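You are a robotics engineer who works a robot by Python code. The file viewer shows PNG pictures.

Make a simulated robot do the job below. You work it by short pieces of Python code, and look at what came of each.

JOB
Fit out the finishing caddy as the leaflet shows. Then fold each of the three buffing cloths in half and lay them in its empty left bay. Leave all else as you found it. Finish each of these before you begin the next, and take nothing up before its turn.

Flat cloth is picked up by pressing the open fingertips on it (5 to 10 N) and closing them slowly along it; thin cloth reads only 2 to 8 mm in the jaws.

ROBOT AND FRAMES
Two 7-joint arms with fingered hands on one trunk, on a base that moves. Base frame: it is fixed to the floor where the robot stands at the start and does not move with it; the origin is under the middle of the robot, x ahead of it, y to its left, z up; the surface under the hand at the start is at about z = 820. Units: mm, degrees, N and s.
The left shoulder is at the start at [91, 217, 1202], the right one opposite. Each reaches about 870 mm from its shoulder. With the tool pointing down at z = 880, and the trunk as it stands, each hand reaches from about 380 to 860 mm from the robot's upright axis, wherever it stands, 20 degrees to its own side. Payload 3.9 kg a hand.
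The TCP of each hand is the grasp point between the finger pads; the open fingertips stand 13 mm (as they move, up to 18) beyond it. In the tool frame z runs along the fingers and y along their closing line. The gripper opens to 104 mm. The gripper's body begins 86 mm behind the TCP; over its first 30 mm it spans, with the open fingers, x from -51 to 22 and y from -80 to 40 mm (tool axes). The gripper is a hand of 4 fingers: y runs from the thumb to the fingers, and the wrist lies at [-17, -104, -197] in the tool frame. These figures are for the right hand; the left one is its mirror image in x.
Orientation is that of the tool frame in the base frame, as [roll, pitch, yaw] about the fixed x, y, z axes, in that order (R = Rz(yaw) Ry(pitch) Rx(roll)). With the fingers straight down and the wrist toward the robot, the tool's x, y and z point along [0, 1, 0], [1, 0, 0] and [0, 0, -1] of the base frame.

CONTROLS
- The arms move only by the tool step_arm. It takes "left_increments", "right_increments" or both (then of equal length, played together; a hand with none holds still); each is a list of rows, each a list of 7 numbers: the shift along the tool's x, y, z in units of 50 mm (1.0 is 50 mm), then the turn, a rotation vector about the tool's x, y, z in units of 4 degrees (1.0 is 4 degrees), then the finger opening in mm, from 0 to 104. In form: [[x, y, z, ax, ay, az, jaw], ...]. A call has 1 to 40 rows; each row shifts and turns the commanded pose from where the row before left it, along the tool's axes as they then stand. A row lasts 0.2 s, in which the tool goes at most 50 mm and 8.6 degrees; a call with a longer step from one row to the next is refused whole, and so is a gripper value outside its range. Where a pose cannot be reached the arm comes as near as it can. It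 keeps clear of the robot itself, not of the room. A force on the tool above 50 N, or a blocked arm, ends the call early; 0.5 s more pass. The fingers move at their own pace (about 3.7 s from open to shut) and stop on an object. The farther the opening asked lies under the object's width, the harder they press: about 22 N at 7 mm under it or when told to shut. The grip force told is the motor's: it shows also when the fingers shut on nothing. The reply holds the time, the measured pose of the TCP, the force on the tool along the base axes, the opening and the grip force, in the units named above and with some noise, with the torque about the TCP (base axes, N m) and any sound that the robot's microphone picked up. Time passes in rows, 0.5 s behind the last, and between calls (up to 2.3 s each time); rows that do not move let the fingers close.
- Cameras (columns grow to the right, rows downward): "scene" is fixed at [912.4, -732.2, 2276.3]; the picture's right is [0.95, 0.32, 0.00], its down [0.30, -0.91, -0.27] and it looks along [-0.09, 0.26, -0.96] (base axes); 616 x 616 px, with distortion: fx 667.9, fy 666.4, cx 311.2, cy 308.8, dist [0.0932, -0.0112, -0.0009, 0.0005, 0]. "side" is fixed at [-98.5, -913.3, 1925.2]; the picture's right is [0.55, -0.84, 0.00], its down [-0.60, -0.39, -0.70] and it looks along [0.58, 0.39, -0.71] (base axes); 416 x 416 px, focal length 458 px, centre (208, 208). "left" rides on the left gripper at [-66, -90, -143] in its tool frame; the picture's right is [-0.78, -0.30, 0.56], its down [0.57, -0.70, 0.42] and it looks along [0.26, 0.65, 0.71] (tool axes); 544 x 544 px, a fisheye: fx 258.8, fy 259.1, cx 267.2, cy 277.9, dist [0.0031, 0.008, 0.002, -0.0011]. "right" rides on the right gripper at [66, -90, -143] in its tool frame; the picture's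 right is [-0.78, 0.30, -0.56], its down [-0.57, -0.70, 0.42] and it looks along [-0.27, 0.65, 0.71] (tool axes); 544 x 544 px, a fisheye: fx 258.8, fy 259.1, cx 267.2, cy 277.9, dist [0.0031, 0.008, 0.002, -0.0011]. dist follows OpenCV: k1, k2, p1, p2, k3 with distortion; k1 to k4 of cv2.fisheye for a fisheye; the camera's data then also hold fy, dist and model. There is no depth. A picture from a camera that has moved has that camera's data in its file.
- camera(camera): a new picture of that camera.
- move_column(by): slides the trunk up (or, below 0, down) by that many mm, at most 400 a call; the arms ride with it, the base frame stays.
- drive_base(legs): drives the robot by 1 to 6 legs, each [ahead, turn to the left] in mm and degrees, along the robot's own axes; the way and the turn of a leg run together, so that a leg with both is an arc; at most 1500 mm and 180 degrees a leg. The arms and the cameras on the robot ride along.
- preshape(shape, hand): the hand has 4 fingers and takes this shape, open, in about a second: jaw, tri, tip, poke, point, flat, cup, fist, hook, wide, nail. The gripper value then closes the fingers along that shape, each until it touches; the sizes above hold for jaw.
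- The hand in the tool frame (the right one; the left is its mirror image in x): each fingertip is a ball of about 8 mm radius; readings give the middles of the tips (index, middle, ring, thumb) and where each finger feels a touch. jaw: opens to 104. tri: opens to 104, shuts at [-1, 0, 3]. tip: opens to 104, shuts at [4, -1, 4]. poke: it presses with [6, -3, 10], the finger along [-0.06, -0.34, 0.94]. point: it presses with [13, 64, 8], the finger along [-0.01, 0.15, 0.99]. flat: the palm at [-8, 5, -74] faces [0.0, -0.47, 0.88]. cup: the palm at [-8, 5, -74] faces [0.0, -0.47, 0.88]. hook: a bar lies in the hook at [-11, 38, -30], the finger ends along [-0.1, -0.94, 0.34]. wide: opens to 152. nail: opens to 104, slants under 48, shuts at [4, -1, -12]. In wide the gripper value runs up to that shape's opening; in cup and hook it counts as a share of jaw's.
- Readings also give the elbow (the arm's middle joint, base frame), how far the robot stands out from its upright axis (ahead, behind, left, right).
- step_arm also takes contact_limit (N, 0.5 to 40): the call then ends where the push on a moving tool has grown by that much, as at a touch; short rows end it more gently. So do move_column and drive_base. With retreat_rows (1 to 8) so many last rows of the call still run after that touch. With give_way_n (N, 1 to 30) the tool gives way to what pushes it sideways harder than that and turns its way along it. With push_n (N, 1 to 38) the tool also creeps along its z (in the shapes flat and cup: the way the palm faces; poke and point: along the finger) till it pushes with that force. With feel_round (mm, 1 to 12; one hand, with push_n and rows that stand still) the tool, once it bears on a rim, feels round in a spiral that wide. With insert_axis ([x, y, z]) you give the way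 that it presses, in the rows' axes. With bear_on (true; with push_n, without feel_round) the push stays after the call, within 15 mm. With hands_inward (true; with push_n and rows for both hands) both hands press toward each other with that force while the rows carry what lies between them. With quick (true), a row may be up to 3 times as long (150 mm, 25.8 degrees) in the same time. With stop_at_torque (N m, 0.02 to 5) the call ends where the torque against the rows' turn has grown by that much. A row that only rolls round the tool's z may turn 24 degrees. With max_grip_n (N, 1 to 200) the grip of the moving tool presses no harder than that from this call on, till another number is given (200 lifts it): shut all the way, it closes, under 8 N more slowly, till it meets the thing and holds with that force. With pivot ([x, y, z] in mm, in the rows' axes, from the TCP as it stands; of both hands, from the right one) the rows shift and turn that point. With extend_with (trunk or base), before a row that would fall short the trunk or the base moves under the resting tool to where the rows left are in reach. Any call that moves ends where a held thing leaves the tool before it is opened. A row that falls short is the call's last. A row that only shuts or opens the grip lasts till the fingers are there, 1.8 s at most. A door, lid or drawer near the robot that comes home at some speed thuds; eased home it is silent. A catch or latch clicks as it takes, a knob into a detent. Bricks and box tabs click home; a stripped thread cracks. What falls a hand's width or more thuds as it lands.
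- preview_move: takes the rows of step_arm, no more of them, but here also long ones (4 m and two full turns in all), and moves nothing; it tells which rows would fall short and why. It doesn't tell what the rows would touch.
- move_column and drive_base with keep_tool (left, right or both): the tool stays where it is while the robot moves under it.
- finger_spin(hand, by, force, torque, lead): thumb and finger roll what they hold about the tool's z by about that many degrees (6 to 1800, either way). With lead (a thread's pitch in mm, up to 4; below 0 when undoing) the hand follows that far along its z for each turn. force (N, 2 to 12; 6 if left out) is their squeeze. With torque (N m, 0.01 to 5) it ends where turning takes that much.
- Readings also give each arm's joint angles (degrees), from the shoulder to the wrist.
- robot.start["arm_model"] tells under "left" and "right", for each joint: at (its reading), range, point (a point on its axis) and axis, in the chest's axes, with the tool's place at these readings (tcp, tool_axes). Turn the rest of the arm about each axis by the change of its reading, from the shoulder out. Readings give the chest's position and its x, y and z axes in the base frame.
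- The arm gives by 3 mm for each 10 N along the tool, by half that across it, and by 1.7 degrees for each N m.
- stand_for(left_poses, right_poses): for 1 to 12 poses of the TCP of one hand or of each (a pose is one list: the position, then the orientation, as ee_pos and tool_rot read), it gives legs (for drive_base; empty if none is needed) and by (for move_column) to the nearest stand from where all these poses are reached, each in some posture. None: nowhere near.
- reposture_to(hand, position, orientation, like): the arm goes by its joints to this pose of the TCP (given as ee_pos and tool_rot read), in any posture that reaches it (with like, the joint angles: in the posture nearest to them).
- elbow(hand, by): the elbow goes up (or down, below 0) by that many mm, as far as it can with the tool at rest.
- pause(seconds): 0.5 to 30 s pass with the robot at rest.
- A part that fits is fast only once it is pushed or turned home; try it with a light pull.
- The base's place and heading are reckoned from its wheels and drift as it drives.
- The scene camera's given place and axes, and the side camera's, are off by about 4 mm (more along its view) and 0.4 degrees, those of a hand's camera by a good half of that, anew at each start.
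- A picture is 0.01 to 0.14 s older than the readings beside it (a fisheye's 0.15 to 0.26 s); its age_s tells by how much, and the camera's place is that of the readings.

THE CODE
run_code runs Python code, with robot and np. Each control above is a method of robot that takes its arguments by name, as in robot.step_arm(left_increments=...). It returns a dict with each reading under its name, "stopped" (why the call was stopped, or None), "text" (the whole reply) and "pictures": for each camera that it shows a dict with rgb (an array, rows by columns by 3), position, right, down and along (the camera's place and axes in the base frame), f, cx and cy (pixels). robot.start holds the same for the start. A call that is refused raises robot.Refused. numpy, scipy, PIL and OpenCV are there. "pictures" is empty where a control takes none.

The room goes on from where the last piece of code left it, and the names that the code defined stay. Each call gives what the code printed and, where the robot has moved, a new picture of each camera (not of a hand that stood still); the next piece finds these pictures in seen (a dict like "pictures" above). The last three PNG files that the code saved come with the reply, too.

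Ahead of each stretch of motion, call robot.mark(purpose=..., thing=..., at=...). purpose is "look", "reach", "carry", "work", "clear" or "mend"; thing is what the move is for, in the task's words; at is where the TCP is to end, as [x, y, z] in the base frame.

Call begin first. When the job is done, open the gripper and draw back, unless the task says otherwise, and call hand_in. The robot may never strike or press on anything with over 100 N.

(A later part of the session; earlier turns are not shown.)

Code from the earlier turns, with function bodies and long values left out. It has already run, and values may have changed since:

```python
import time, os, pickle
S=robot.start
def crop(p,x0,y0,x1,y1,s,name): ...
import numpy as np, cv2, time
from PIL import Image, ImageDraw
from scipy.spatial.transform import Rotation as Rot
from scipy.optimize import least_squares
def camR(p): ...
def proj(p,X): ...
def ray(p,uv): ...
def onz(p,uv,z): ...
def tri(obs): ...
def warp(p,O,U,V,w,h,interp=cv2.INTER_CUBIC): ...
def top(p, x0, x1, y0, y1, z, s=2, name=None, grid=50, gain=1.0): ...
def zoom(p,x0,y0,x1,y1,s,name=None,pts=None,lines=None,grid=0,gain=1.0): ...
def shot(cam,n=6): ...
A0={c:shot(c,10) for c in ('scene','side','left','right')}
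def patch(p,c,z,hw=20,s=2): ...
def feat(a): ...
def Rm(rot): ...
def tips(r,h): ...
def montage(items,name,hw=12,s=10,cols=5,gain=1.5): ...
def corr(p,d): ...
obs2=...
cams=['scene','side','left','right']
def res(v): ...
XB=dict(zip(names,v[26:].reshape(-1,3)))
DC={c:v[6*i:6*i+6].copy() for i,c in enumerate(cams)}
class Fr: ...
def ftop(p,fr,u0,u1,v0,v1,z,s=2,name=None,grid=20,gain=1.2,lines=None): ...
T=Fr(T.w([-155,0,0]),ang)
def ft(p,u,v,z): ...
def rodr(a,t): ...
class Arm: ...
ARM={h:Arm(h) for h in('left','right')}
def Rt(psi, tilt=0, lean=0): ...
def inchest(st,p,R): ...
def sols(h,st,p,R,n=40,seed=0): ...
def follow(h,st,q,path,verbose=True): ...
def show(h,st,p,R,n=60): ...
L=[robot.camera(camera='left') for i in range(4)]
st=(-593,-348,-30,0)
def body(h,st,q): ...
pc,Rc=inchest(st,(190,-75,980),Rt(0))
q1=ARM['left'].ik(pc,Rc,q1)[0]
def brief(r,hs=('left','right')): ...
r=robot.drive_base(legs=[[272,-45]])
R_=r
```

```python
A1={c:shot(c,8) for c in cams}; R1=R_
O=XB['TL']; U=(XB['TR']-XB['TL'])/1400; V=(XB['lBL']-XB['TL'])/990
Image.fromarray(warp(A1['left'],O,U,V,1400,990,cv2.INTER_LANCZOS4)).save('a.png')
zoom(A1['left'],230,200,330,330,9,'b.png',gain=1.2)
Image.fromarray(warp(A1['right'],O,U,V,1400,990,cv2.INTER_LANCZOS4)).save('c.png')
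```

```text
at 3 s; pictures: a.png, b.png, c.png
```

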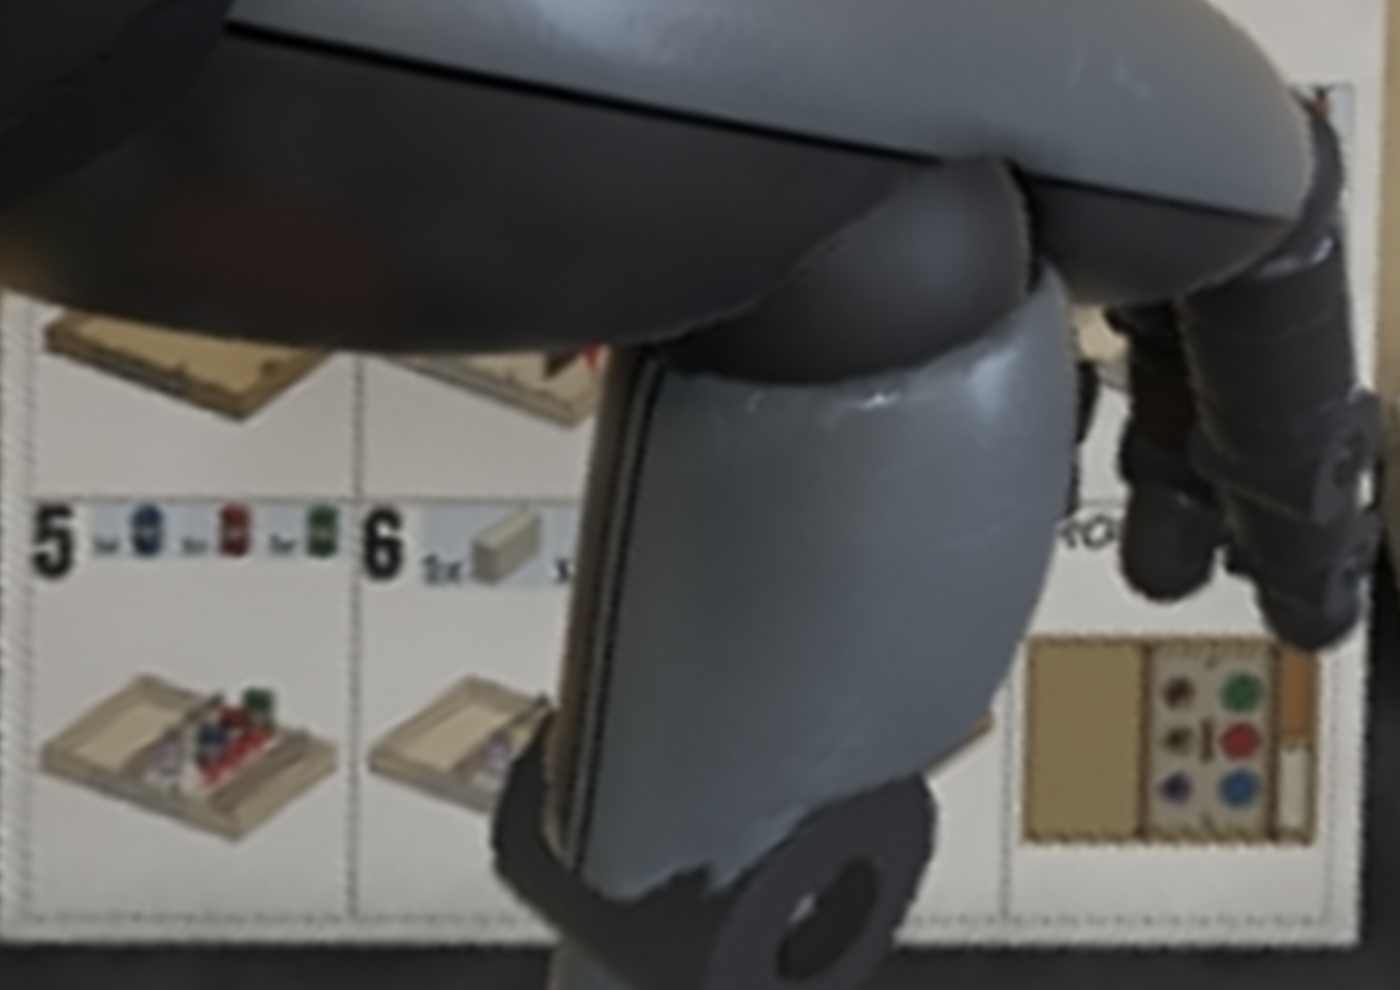

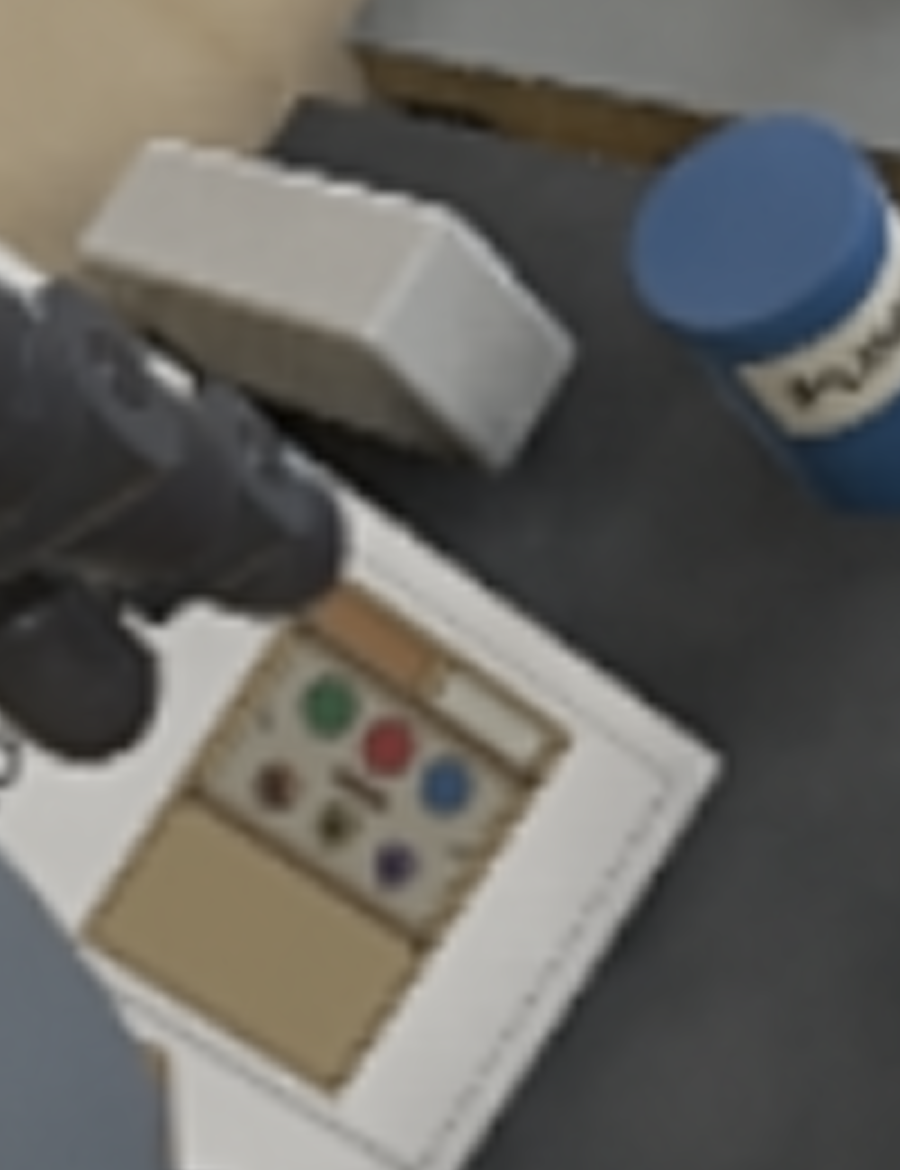

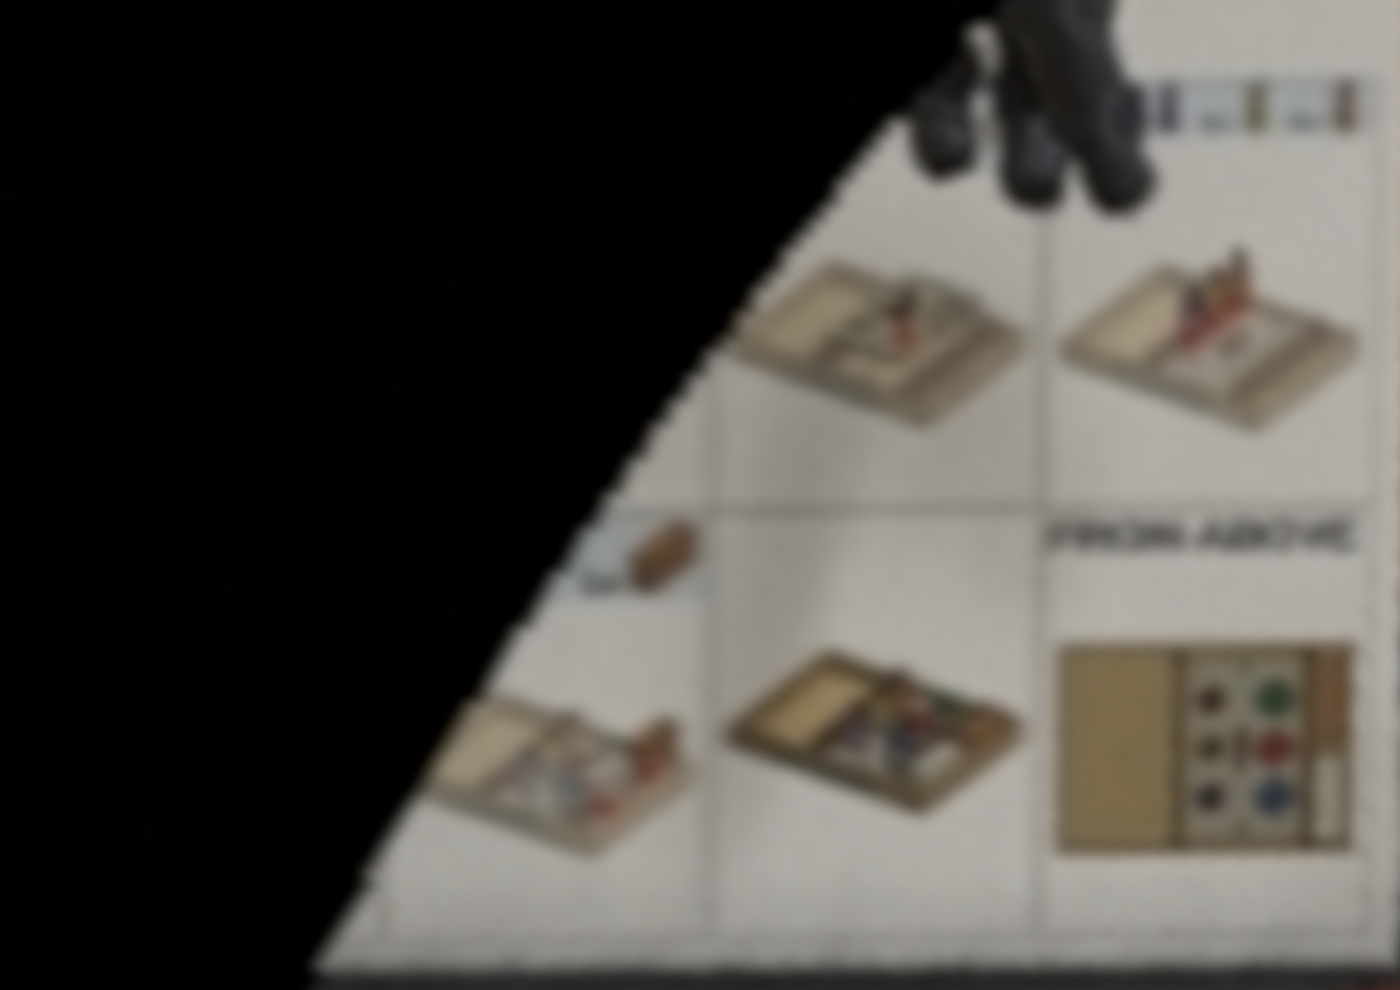

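```python
def stand(r):
    c=T.l(r['chest position']); ax=np.array(r['chest axes'])
    return (c[0],c[1],r['robot x, y, heading'][2]-T.a,c[2]-1183)
def eul(RT): return Rot.from_matrix(T.R@RT).as_euler('xyz',degrees=True).round(2).tolist()
st=stand(R_); print(st)
tgt=(110,-75,1010)
pc,Rc=inchest(st,tgt,Rt(0)); q1=ARM['left'].ik(pc,Rc,[40,105,-60,105,75,-45,45])[0]; print(q1.round(0))
for s_ in np.linspace(0,1,11):
    b=body('left',st,ARM['left'].q0+(q1-ARM['left'].q0)*s_); print({k:v_.round(0).astype(int).tolist() for k,v_ in b.items()})
```

```text
(np.float64(-586.5507375021681), np.float64(-346.15521909092615), np.float64(-29.649616464562527), np.float64(0.29999999999972715))
[ 37. 127. -62. 117.  79. -33.  56.]
{'tcp': [-37, -638, 1087], 'fing': [28, -661, 1084], 'thumb': [-96, -604, 1084], 'cam': [-149, -651, 1230], 'wrist': [-120, -573, 1284], 'elbow': [-114, -233, 1238]}
{'tcp': [-71, -639, 1087], 'fing': [-8, -651, 1061], 'thumb': [-134, -618, 1103], 'cam': [-112, -621, 1263], 'wrist': [-89, -526, 1279], 'elbow': [-111, -188, 1228]}
{'tcp': [-81, -636, 1120], 'fing': [-34, -641, 1070], 'thumb': [-136, -627, 1160], 'cam': [-51, -575, 1288], 'wrist': [-59, -477, 1275], 'elbow': [-116, -143, 1220]}
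{'tcp': [-56, -622, 1167], 'fing': [-38, -628, 1101], 'thumb': [-86, -617, 1228], 'cam': [19, -510, 1289], 'wrist': [-31, -426, 1270], 'elbow': [-128, -101, 1217]}
{'tcp': [3, -588, 1206], 'fing': [-11, -606, 1141], 'thumb': [5, -576, 1273], 'cam': [75, -431, 1260], 'wrist': [-6, -373, 1264], 'elbow': [-146, -62, 1219]}
{'tcp': [80, -529, 1220], 'fing': [45, -568, 1174], 'thumb': [109, -499, 1274], 'cam': [100, -349, 1214], 'wrist': [15, -319, 1257], 'elbow': [-169, -27, 1227]}
{'tcp': [151, -446, 1202], 'fing': [118, -505, 1187], 'thumb': [186, -394, 1229], 'cam': [90, -279, 1169], 'wrist': [30, -264, 1247], 'elbow': [-195, 1, 1239]}
{'tcp': [195, -347, 1160], 'fing': [189, -415, 1171], 'thumb': [211, -281, 1158], 'cam': [59, -229, 1141], 'wrist': [38, -209, 1236], 'elbow': [-223, 22, 1257]}
{'tcp': [202, -245, 1105], 'fing': [233, -302, 1128], 'thumb': [183, -182, 1086], 'cam': [29, -197, 1135], 'wrist': [37, -154, 1225], 'elbow': [-253, 36, 1279]}
{'tcp': [171, -151, 1052], 'fing': [232, -178, 1068], 'thumb': [118, -113, 1033], 'cam': [16, -173, 1144], 'wrist': [26, -104, 1215], 'elbow': [-282, 42, 1305]}
{'tcp': [110, -75, 1010], 'fing': [178, -63, 1007], 'thumb': [42, -75, 1007], 'cam': [20, -141, 1153], 'wrist': [5, -58, 1206], 'elbow': [-309, 39, 1333]}
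at 3 s; pictures: none, as the robot has not moved
```

```python
tgt=(100,-75,1010)
pc,Rc=inchest(st,tgt,Rt(0)); q1=ARM['left'].ik(pc,Rc,[5,100,-22,115,68,-52,48])[0]; print(q1.round(0))
for s_ in (.5,.6,.7,.8,.9,1):
    b=body('left',st,ARM['left'].q0+(q1-ARM['left'].q0)*s_); print({k:v_.round(0).astype(int).tolist() for k,v_ in b.items()})
robot.mark(purpose='reach',thing='near divider',at=T.w([200,-75,872]).round(0).tolist())
R_=robot.reposture_to(hand='left',position=T.w(tgt).round(1).tolist(),orientation=eul(Rt(0)),like=q1.round(1).tolist()); brief(R_,['left'])
A2={c:shot(c,8) for c in ('left','scene','side')}; R2=R_
```

```text
[  4. 139. -40. 118.  87. -17.  61.]
{'tcp': [93, -460, 1171], 'fing': [52, -499, 1132], 'thumb': [131, -431, 1220], 'cam': [106, -279, 1169], 'wrist': [30, -254, 1229], 'elbow': [-197, 7, 1221]}
{'tcp': [148, -377, 1153], 'fing': [113, -436, 1144], 'thumb': [186, -325, 1174], 'cam': [80, -210, 1134], 'wrist': [36, -197, 1222], 'elbow': [-228, 29, 1248]}
{'tcp': [176, -288, 1120], 'fing': [171, -356, 1133], 'thumb': [192, -222, 1114], 'cam': [39, -170, 1121], 'wrist': [34, -147, 1218], 'elbow': [-257, 37, 1281]}
{'tcp': [175, -204, 1080], 'fing': [208, -261, 1102], 'thumb': [154, -143, 1060], 'cam': [8, -154, 1129], 'wrist': [26, -107, 1215], 'elbow': [-279, 32, 1319]}
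{'tcp': [147, -132, 1042], 'fing': [210, -159, 1056], 'thumb': [93, -95, 1025], 'cam': [-1, -150, 1144], 'wrist': [13, -78, 1211], 'elbow': [-295, 13, 1357]}
{'tcp': [100, -75, 1010], 'fing': [168, -63, 1007], 'thumb': [32, -75, 1007], 'cam': [10, -141, 1153], 'wrist': [-5, -58, 1206], 'elbow': [-302, -18, 1391]}
t 7.6 stopped: None | base [250.7, -101.5, -44.5] chest z 1183.4
left pos [984.5, -15.1, 1009.1] rot [179.8, 0.1, 75.1] F [-0.3, 0.2, 0.2] M [-0.01, -0.03, 0.0] w 103.6 gf 0.1 
    q [6.4, 138.3, -42.4, 117.9, 85.4, -17.5, 61.4] elbow T [-304.  -13. 1388.] tcp T [  99.5  -75.3 1009.1]
at 8 s; pictures: scene, left, side
```

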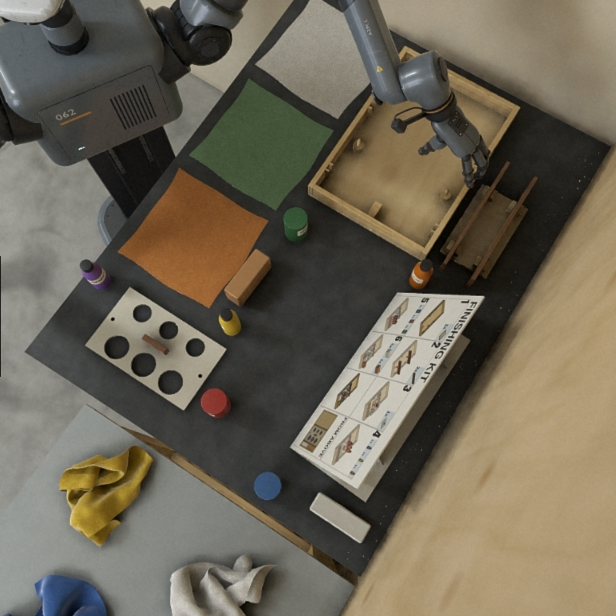

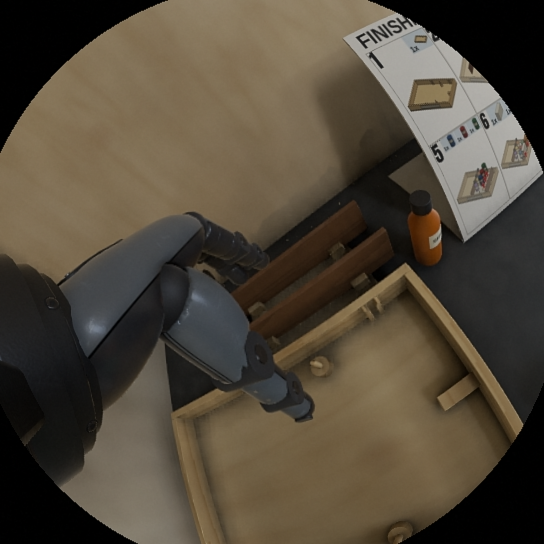

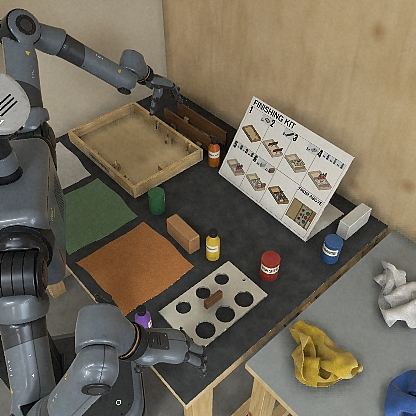

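```python
def rect(u0,u1,v0,v1,z): return [[u0,v0,z],[u1,v0,z],[u1,v1,z],[u0,v1,z],[u0,v0,z]]
tray_lines=[rect(-157.5,156.5,-217,216.5,869),rect(-145.5,144.5,-205,204.5,869)]
div_lines=[rect(196,204,-219,68,889),rect(266,274,-219,68,889)]
W=lambda L:[T.w(l) for l in L]
p=A2['left']
zoom(p,150,170,544,544,3,'a.png',lines=W(tray_lines+div_lines),pts=tips(R2,'left'),gain=1.6)
zoom(p,290,180,460,390,6,'b.png',gain=1.8,grid=10)
zoom(p,215,225,335,435,6,'c.png',gain=2.0,grid=10,pts=tips(R2,'left'))
```

```text
at 8 s; pictures: a.png, b.png, c.png
```

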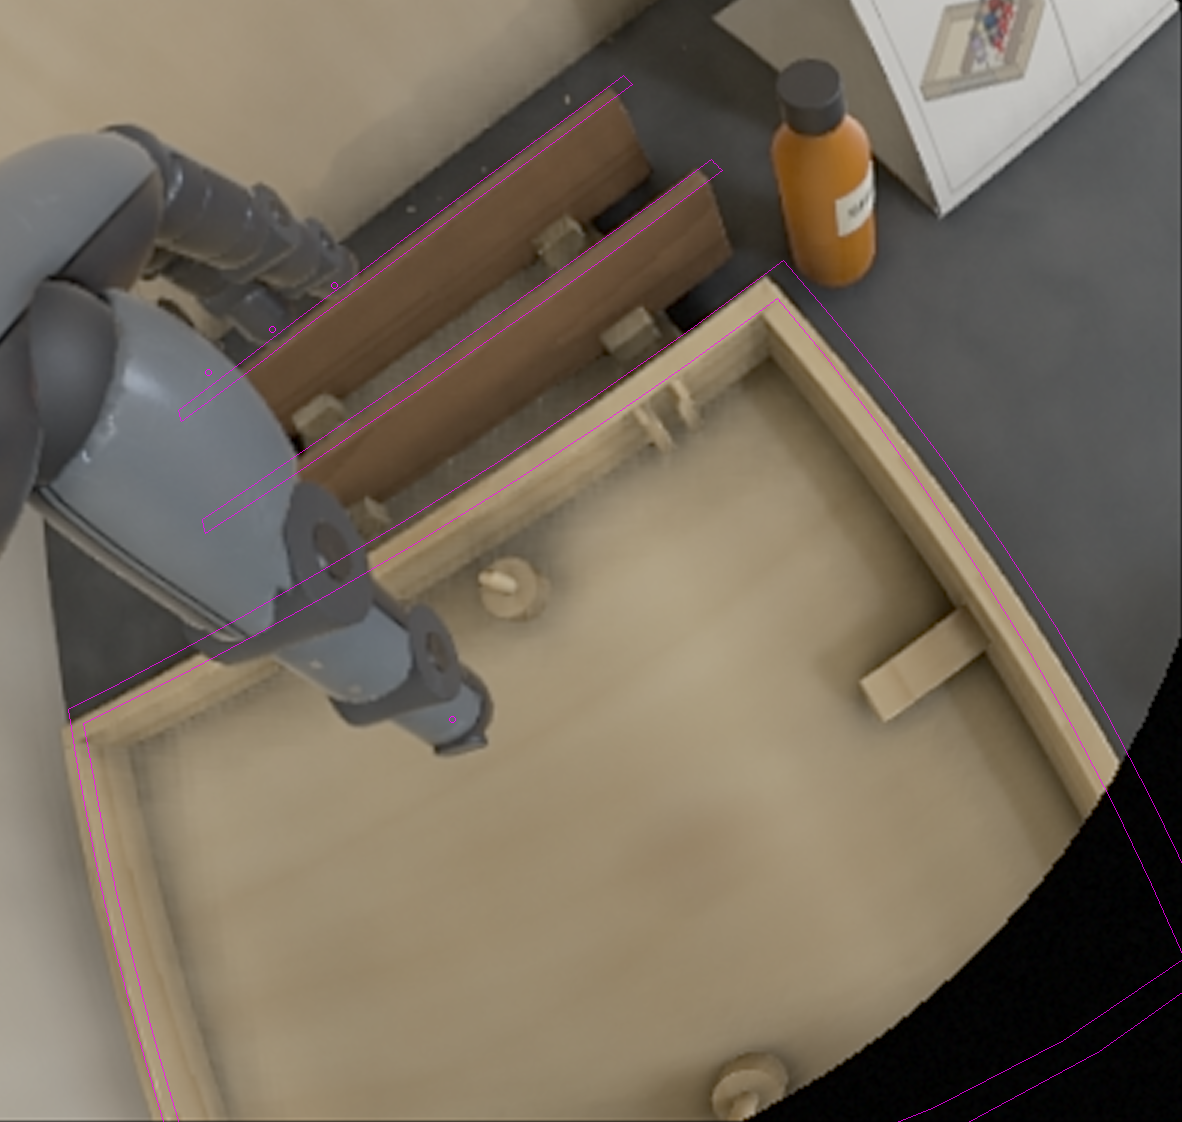

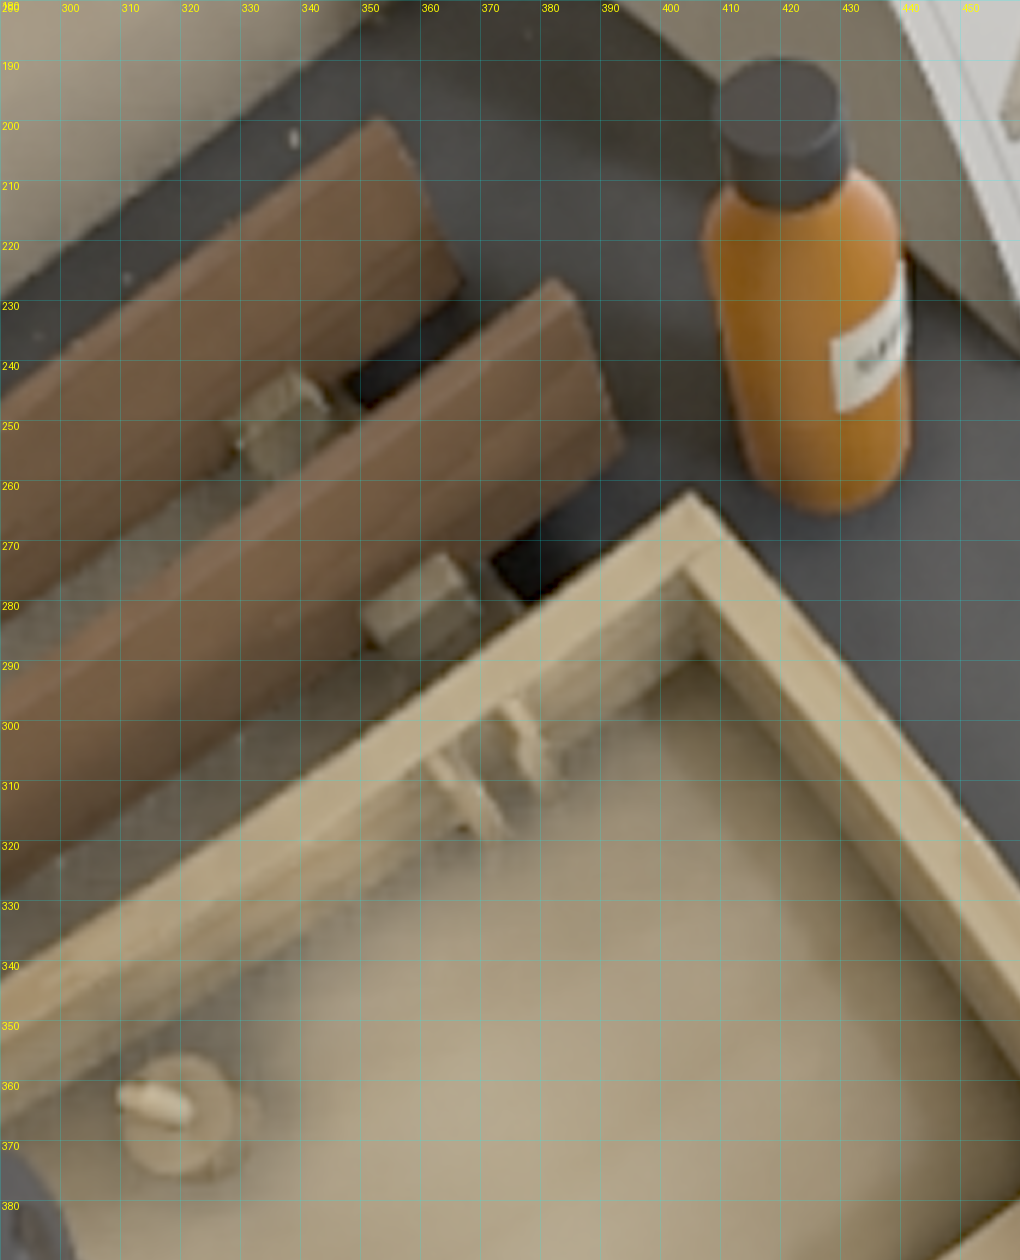

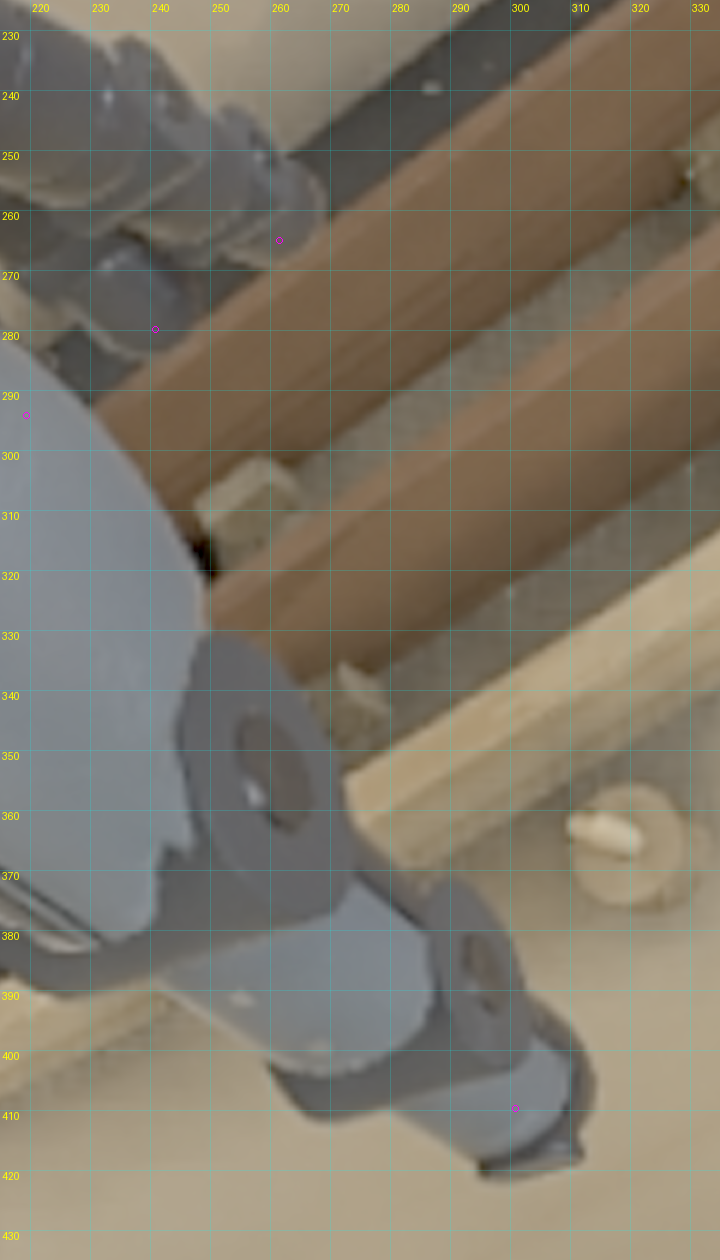

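```python
from scipy.ndimage import map_coordinates, gaussian_filter
def toT(p):
    q=dict(p); q['position']=T.l(p['position'])
    for k in('right','down','along'): q[k]=T.R.T@np.asarray(p[k])
    return q
def rv(d): return Rot.from_rotvec(np.radians(d)).as_matrix()
PAR={}; PRI={}
def par(n,v,s):
    PAR[n]=np.atleast_1d(np.array(v,float)); PRI[n]=(PAR[n].copy(),np.ones_like(PAR[n])*np.array(s,float))
VIEWS={}
def addview(name,p,r=None,hand=None,g=None):
    V=dict(pic=toT(p),hand=hand,g=g,edges=[],pts=[],meas=None)
    V['img']=gaussian_filter(p['rgb'].astype(float),(0.5,0.5,0))
    if hand:
        V['tp']=T.l(r[hand+'_ee_pos']); V['tR']=T.R.T@Rm(r[hand+'_tool_rot']); V['tips']=np.array(r[hand+'_fingertips']); V['axis']=T.l(r['chest position'])
        par('E'+name,np.zeros(6),[2.5,2.5,2.5,.3,.3,.3])
        if g not in PAR: par(g,np.zeros(3),[12,12,1.2])
    VIEWS[name]=V; return V
def toolT(name,P=PAR):
    V=VIEWS[name]; g=P[V['g']]; e=P['E'+name]; Rg=rv([0,0,g[2]]); c=V['axis']
    return Rg@(V['tp']+e[:3]-c)+c+[g[0],g[1],0], Rg@rv(e[3:])@V['tR']
def camT(name,P=PAR):
    V=VIEWS[name]; p=V['pic']
    if not V['hand']: return corr(p,P[V['g']])
    m=P['m'+V['hand']]; tp,tR=toolT(name,P); q=dict(p)
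    q['position']=tp+tR@(V['tR'].T@(p['position']-V['tp'])+m[:3]); M=tR@rv(m[3:])@V['tR'].T
    for k in('right','down','along'): q[k]=M@p[k]
    return q
def measure(name,w=3,thr=2.0):
    V=VIEWS[name]; c=camT(name); img=V['img']; out=[]
    for E in V['edges']:
        fn,sg=E[0],(E[1] if len(E)>1 else 0)
        X,D=fn(PAR,c); uv=proj(c,X); t=proj(c,X+D*0.5)-uv; t/=np.linalg.norm(t,axis=1)[:,None]+1e-12; n=np.c_[-t[:,1],t[:,0]]
        ds=np.arange(-w-1,w+1.01,0.25)
        pts=uv[:,None,None,:]+ds[None,:,None,None]*n[:,None,None,:]+np.array([-1.5,-.5,.5,1.5])[None,None,:,None]*t[:,None,None,:]
        prof=np.stack([map_coordinates(img[...,k],[pts[...,1],pts[...,0]],order=1,mode='nearest') for k in range(3)],-1).mean(2)
        gr=(prof[:,4:]-prof[:,:-4]); g=np.linalg.norm(gr,axis=-1); dd=ds[2:-2]
        ok=np.ones(len(X),bool); res_=np.zeros((len(X),2))
        for i in range(len(X)):
            gi=g[i]*np.exp(-0.5*(dd/(w*1.0))**2); j=int(gi.argmax())
            while 0<j<len(dd)-1 and g[i,j+1]>g[i,j]: j+=1
            while 0<j<len(dd)-1 and g[i,j-1]>g[i,j]: j-=1
            u_,v_=uv[i]
            if j<=0 or j>=len(dd)-1 or g[i,j]<thr*1.7 or not(3<u_<img.shape[1]-4 and 3<v_<img.shape[0]-4): ok[i]=False; continue
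            if V['hand'] and np.hypot(u_-267,v_-278)>290: ok[i]=False; continue
            if V.get('mask') is not None and V['mask'][int(v_),int(u_)]: ok[i]=False; continue
            lo,hi=max(j-3,0),min(j+4,len(dd)); ww=np.maximum(g[i,lo:hi]-0.7*g[i,j],0)
            res_[i]=uv[i]+n[i]*(ww@dd[lo:hi]/ww.sum())
        out.append((fn,ok,res_,n))
    V['meas']=out
def solve(free,views,ws=(4,2.5,1.5),quiet=False,extra=None):
    for w in ws:
        if w:
            for nme in views: measure(nme,w)
        sizes=[len(PAR[f]) for f in free]
        def unpack(x):
            P=dict(PAR); k=0
            for f,s_ in zip(free,sizes): P[f]=x[k:k+s_]; k+=s_
            return P
        def fun(x):
            P=unpack(x); r=[]
            for nme in views:
                V=VIEWS[nme]; c=camT(nme,P)
                for fn,ok,uv,n in V['meas']:
                    if ok.any():
                        e=((proj(c,fn(P,c)[0])-uv)*n).sum(1)[ok]/0.5
                        r.append(np.sign(e)*np.sqrt(np.log1p(e*e))*min(1,np.sqrt(10/ok.sum())))
                for fn,uv,s_ in V['pts']: r.append((proj(c,fn(P))-np.array(uv))/s_)
            for f in free: r.append((P[f]-PRI[f][0])/PRI[f][1])
            if extra: r.append(extra(P))
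            return np.concatenate(r)
        so=least_squares(fun,np.concatenate([PAR[f] for f in free]),x_scale=np.concatenate([PRI[f][1] for f in free]),max_nfev=25)
        PAR.update({f:v_.copy() for f,v_ in unpack(so.x).items() if f in free})
    sd_=np.sqrt(np.diag(np.linalg.inv(so.jac.T@so.jac))); k=0
    if not quiet:
        for f,s_ in zip(free,sizes): print(f,PAR[f].round(2),'+-',sd_[k:k+s_].round(1)); k+=s_
        print('rms',np.sqrt(np.mean(so.fun**2)).round(2))
def seg(fa,fb,n=12,t0=.06,t1=.94):
    def f(P,c):
        a,b=np.array(fa(P),float),np.array(fb(P),float); d=(b-a)/np.linalg.norm(b-a)
        return a+(b-a)*np.linspace(t0,t1,n)[:,None],np.tile(d,(n,1))
    return (f,)
def viewfit(name,box,s,fn,gain=1.6,lines=None,pts=None,meas=True):
    V=VIEWS[name]; c=camT(name); im=zoom(c,*box,s,gain=gain,lines=lines,pts=pts); d=ImageDraw.Draw(im)
    if meas:
      for f,ok,uv,n in V['meas'] or []:
        pr=proj(c,f(PAR,c)[0])
        for a,b,o_ in zip(pr,uv,ok):
            a=(a-box[:2])*s; b=(b-box[:2])*s
            d.ellipse([a[0]-1.5,a[1]-1.5,a[0]+1.5,a[1]+1.5],fill=(0,255,0) if o_ else (0,0,255))
            if o_: d.line([tuple(a),tuple(b)],fill=(255,0,0),width=2)
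    if fn: im.save(fn)
    return im
# tray model
par('tray',[0,0,0],[.01,.01,.001]); par('dims',[157,217,12,869],[2,2,1,3])
def trp(P,u,v,z):
    t=P['tray']; return rv([0,0,t[2]])@np.array([u,v,z],float)+[t[0],t[1],0]
def rimc(su,sv,inner): return lambda P: trp(P,su*(P['dims'][0]-inner*P['dims'][2]),sv*(P['dims'][1]-inner*P['dims'][2]),P['dims'][3])
def rim(which,n=24):
    D={'B':((1,1),(1,-1)),'F':((-1,1),(-1,-1)),'L':((-1,1),(1,1)),'R':((-1,-1),(1,-1))}
    return [seg(rimc(*D[k[0]][0],k[1]=='i'),rimc(*D[k[0]][1],k[1]=='i'),n,.03,.97) for k in which.split()]
par('dv',[287,8,889,827],[3,1,3,3]); par('d1',[200,-75.5,0],[5,5,1]); par('d2',[270,-75.5,0],[5,5,1])
def dc(k,su,sv,top=1): return lambda P: rv([0,0,P[k][2]])@np.array([su*P['dv'][1]/2,sv*P['dv'][0]/2,P['dv'][2] if top else P['dv'][3]])+[P[k][0],P[k][1],0]
# hand mask from the open-hand pictures
hm=np.zeros((544,544),np.uint8)
cv2.fillPoly(hm,[np.array([(0,245),(55,275),(125,232),(192,205),(245,228),(273,255),(268,273),(250,287),(232,288),(255,325),(278,362),(300,372),(319,402),(314,424),(292,426),(258,408),(238,394),(212,390),(160,345),(140,380),(108,400),(100,445),(60,495),(0,495)])],1)
hm=hm.astype(bool)
par('scene',np.r_[T.R.T@DC['scene'][:3],T.R.T@DC['scene'][3:]],[3,3,3,.15,.15,.15]); par('side',np.r_[T.R.T@DC['side'][:3],T.R.T@DC['side'][3:]],[3,3,3,.15,.15,.15])
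par('mleft',np.zeros(6),[2.5,2.5,2.5,.3,.3,.3]); par('mright',np.zeros(6),[2.5,2.5,2.5,.3,.3,.3]); par('g0',np.zeros(3),[.01,.01,.001])
V=addview('sc0',A0['scene'],g='scene'); V['edges']=rim('Bo Bi Fo Fi Lo Ri')
for k in('d1','d2'):
    V['edges']+=[seg(dc(k,1,1),dc(k,1,-1)),seg(dc(k,-1,1),dc(k,-1,-1))]
V=addview('sd0',A0['side'],g='side'); V['edges']=rim('Bo')+[seg(dc('d2',1,1),dc('d2',1,-1)),seg(dc('d1',1,1),dc('d1',1,-1),12,.03,.2),seg(dc('d1',-1,1),dc('d1',-1,1,0),4,.15,.6),seg(dc('d2',-1,1),dc('d2',-1,1,0),4,.15,.6),seg(dc('d2',1,-1),dc('d2',1,-1,0),4,.15,.8)]
V=addview('L0',A0['left'],S,'left','g0'); V['mask']=hm; V['edges']=rim('Bo Ro Ri Fi')+[seg(dc('d2',1,1),dc('d2',1,-1)),seg(dc('d1',-1,1),dc('d1',-1,1,0),4,.15,.6),seg(dc('d2',-1,1),dc('d2',-1,1,0),4,.1,.4),seg(dc('d1',-1,-1),dc('d1',-1,-1,0),4,.15,.6)]
V=addview('L2',A2['left'],R2,'left','g1'); V['mask']=hm; V['edges']=rim('Bo Bi Ro Ri Lo Li')
for k in('d1','d2'): V['edges']+=[seg(dc(k,1,1),dc(k,1,-1),20),seg(dc(k,-1,-1),dc(k,-1,-1,0),6,.15,.85),seg(dc(k,-1,-1,0),lambda P,k=k:dc(k,-1,-1,0)(P)+[0,28,0],4,.15,.85)]
def tipf(name,i): 
    def f(P): tp,tR=toolT(name,P); return tp+tR@VIEWS[name]['tips'][i]
    return f
V['pts']=[(tipf('L2',0),(259.4,260),.8),(tipf('L2',1),(238.3,275.3),.8),(tipf('L2',3),(301,405.5),1.0),(rimc(1,-1,0),(405.3,261.7),.7),(rimc(1,-1,1),(403.8,274.8),.7),(rimc(1,1,0),(170.6,413.3),1.0)]
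# table-plane points of the first calibration
for k,c_,uv in obs2:
    if k[0]=='t' or c_=='right': continue
    if 'P'+k not in PAR:
        x=T.l(XB[k]); par('P'+k,x,[4,4,1 if k[0] in 'gowphH' else 3])
    VIEWS[{'scene':'sc0','side':'sd0','left':'L0'}[c_]]['pts'].append((lambda P,k=k:P['P'+k],uv,.45))
E2=VIEWS['L2']['edges']; VIEWS['L2']['edges']=[]
solve(['mleft','g1','EL2'],['L2'],ws=(3,)); VIEWS['L2']['edges']=E2
PAR['EL0'][:]=0
fr=['mleft','g1','EL2','EL0','scene','side','dims','dv','d1','d2']+[k for k in PAR if k[0]=='P']
t0=time.time(); solve(fr,['sc0','sd0','L0','L2'],ws=(2.5,1.5),quiet=True); print(time.time()-t0)
for f in fr[:10]: print(f,PAR[f].round(2))
viewfit('L2',(150,170,544,544),3,'a.png'); viewfit('sc0',(290,20,550,300),4,'b.png'); viewfit('L0',(180,120,420,360),4.5,'c.png')
```

```text
mleft [ 1.7  -1.49  2.97  0.32  0.12  0.19] +- [0.9 0.9 1.2 0.3 0.3 0.2]
g1 [ 3.63 -1.83 -0.79] +- [3.4 5.9 0.4]
EL2 [ 0.16 -0.08  1.81  0.12 -0.02 -0.03] +- [2.4 2.5 1.8 0.3 0.3 0.3]
rms 0.54
14.432685852050781
mleft [ 2.6  -2.12  2.68  0.09 -0.34  0.13]
g1 [-0.03  5.08 -1.1 ]
EL2 [-0.01  0.22  1.56 -0.15 -0.38 -0.11]
EL0 [ 2.01 -2.76  2.27 -0.23 -0.04  0.17]
scene [ 1.7  -0.43  0.12 -0.37 -0.37 -0.66]
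side [-0.7   1.07 -0.96 -0.22  0.09 -0.08]
dims [157.17 216.68  11.97 867.29]
dv [288.03   8.74 888.67 828.89]
d1 [ 2.0113e+02 -7.7000e+01 -1.0000e-01]
d2 [ 2.7062e+02 -7.7120e+01 -1.8000e-01]
at 8 s; pictures: a.png, b.png, c.png
```

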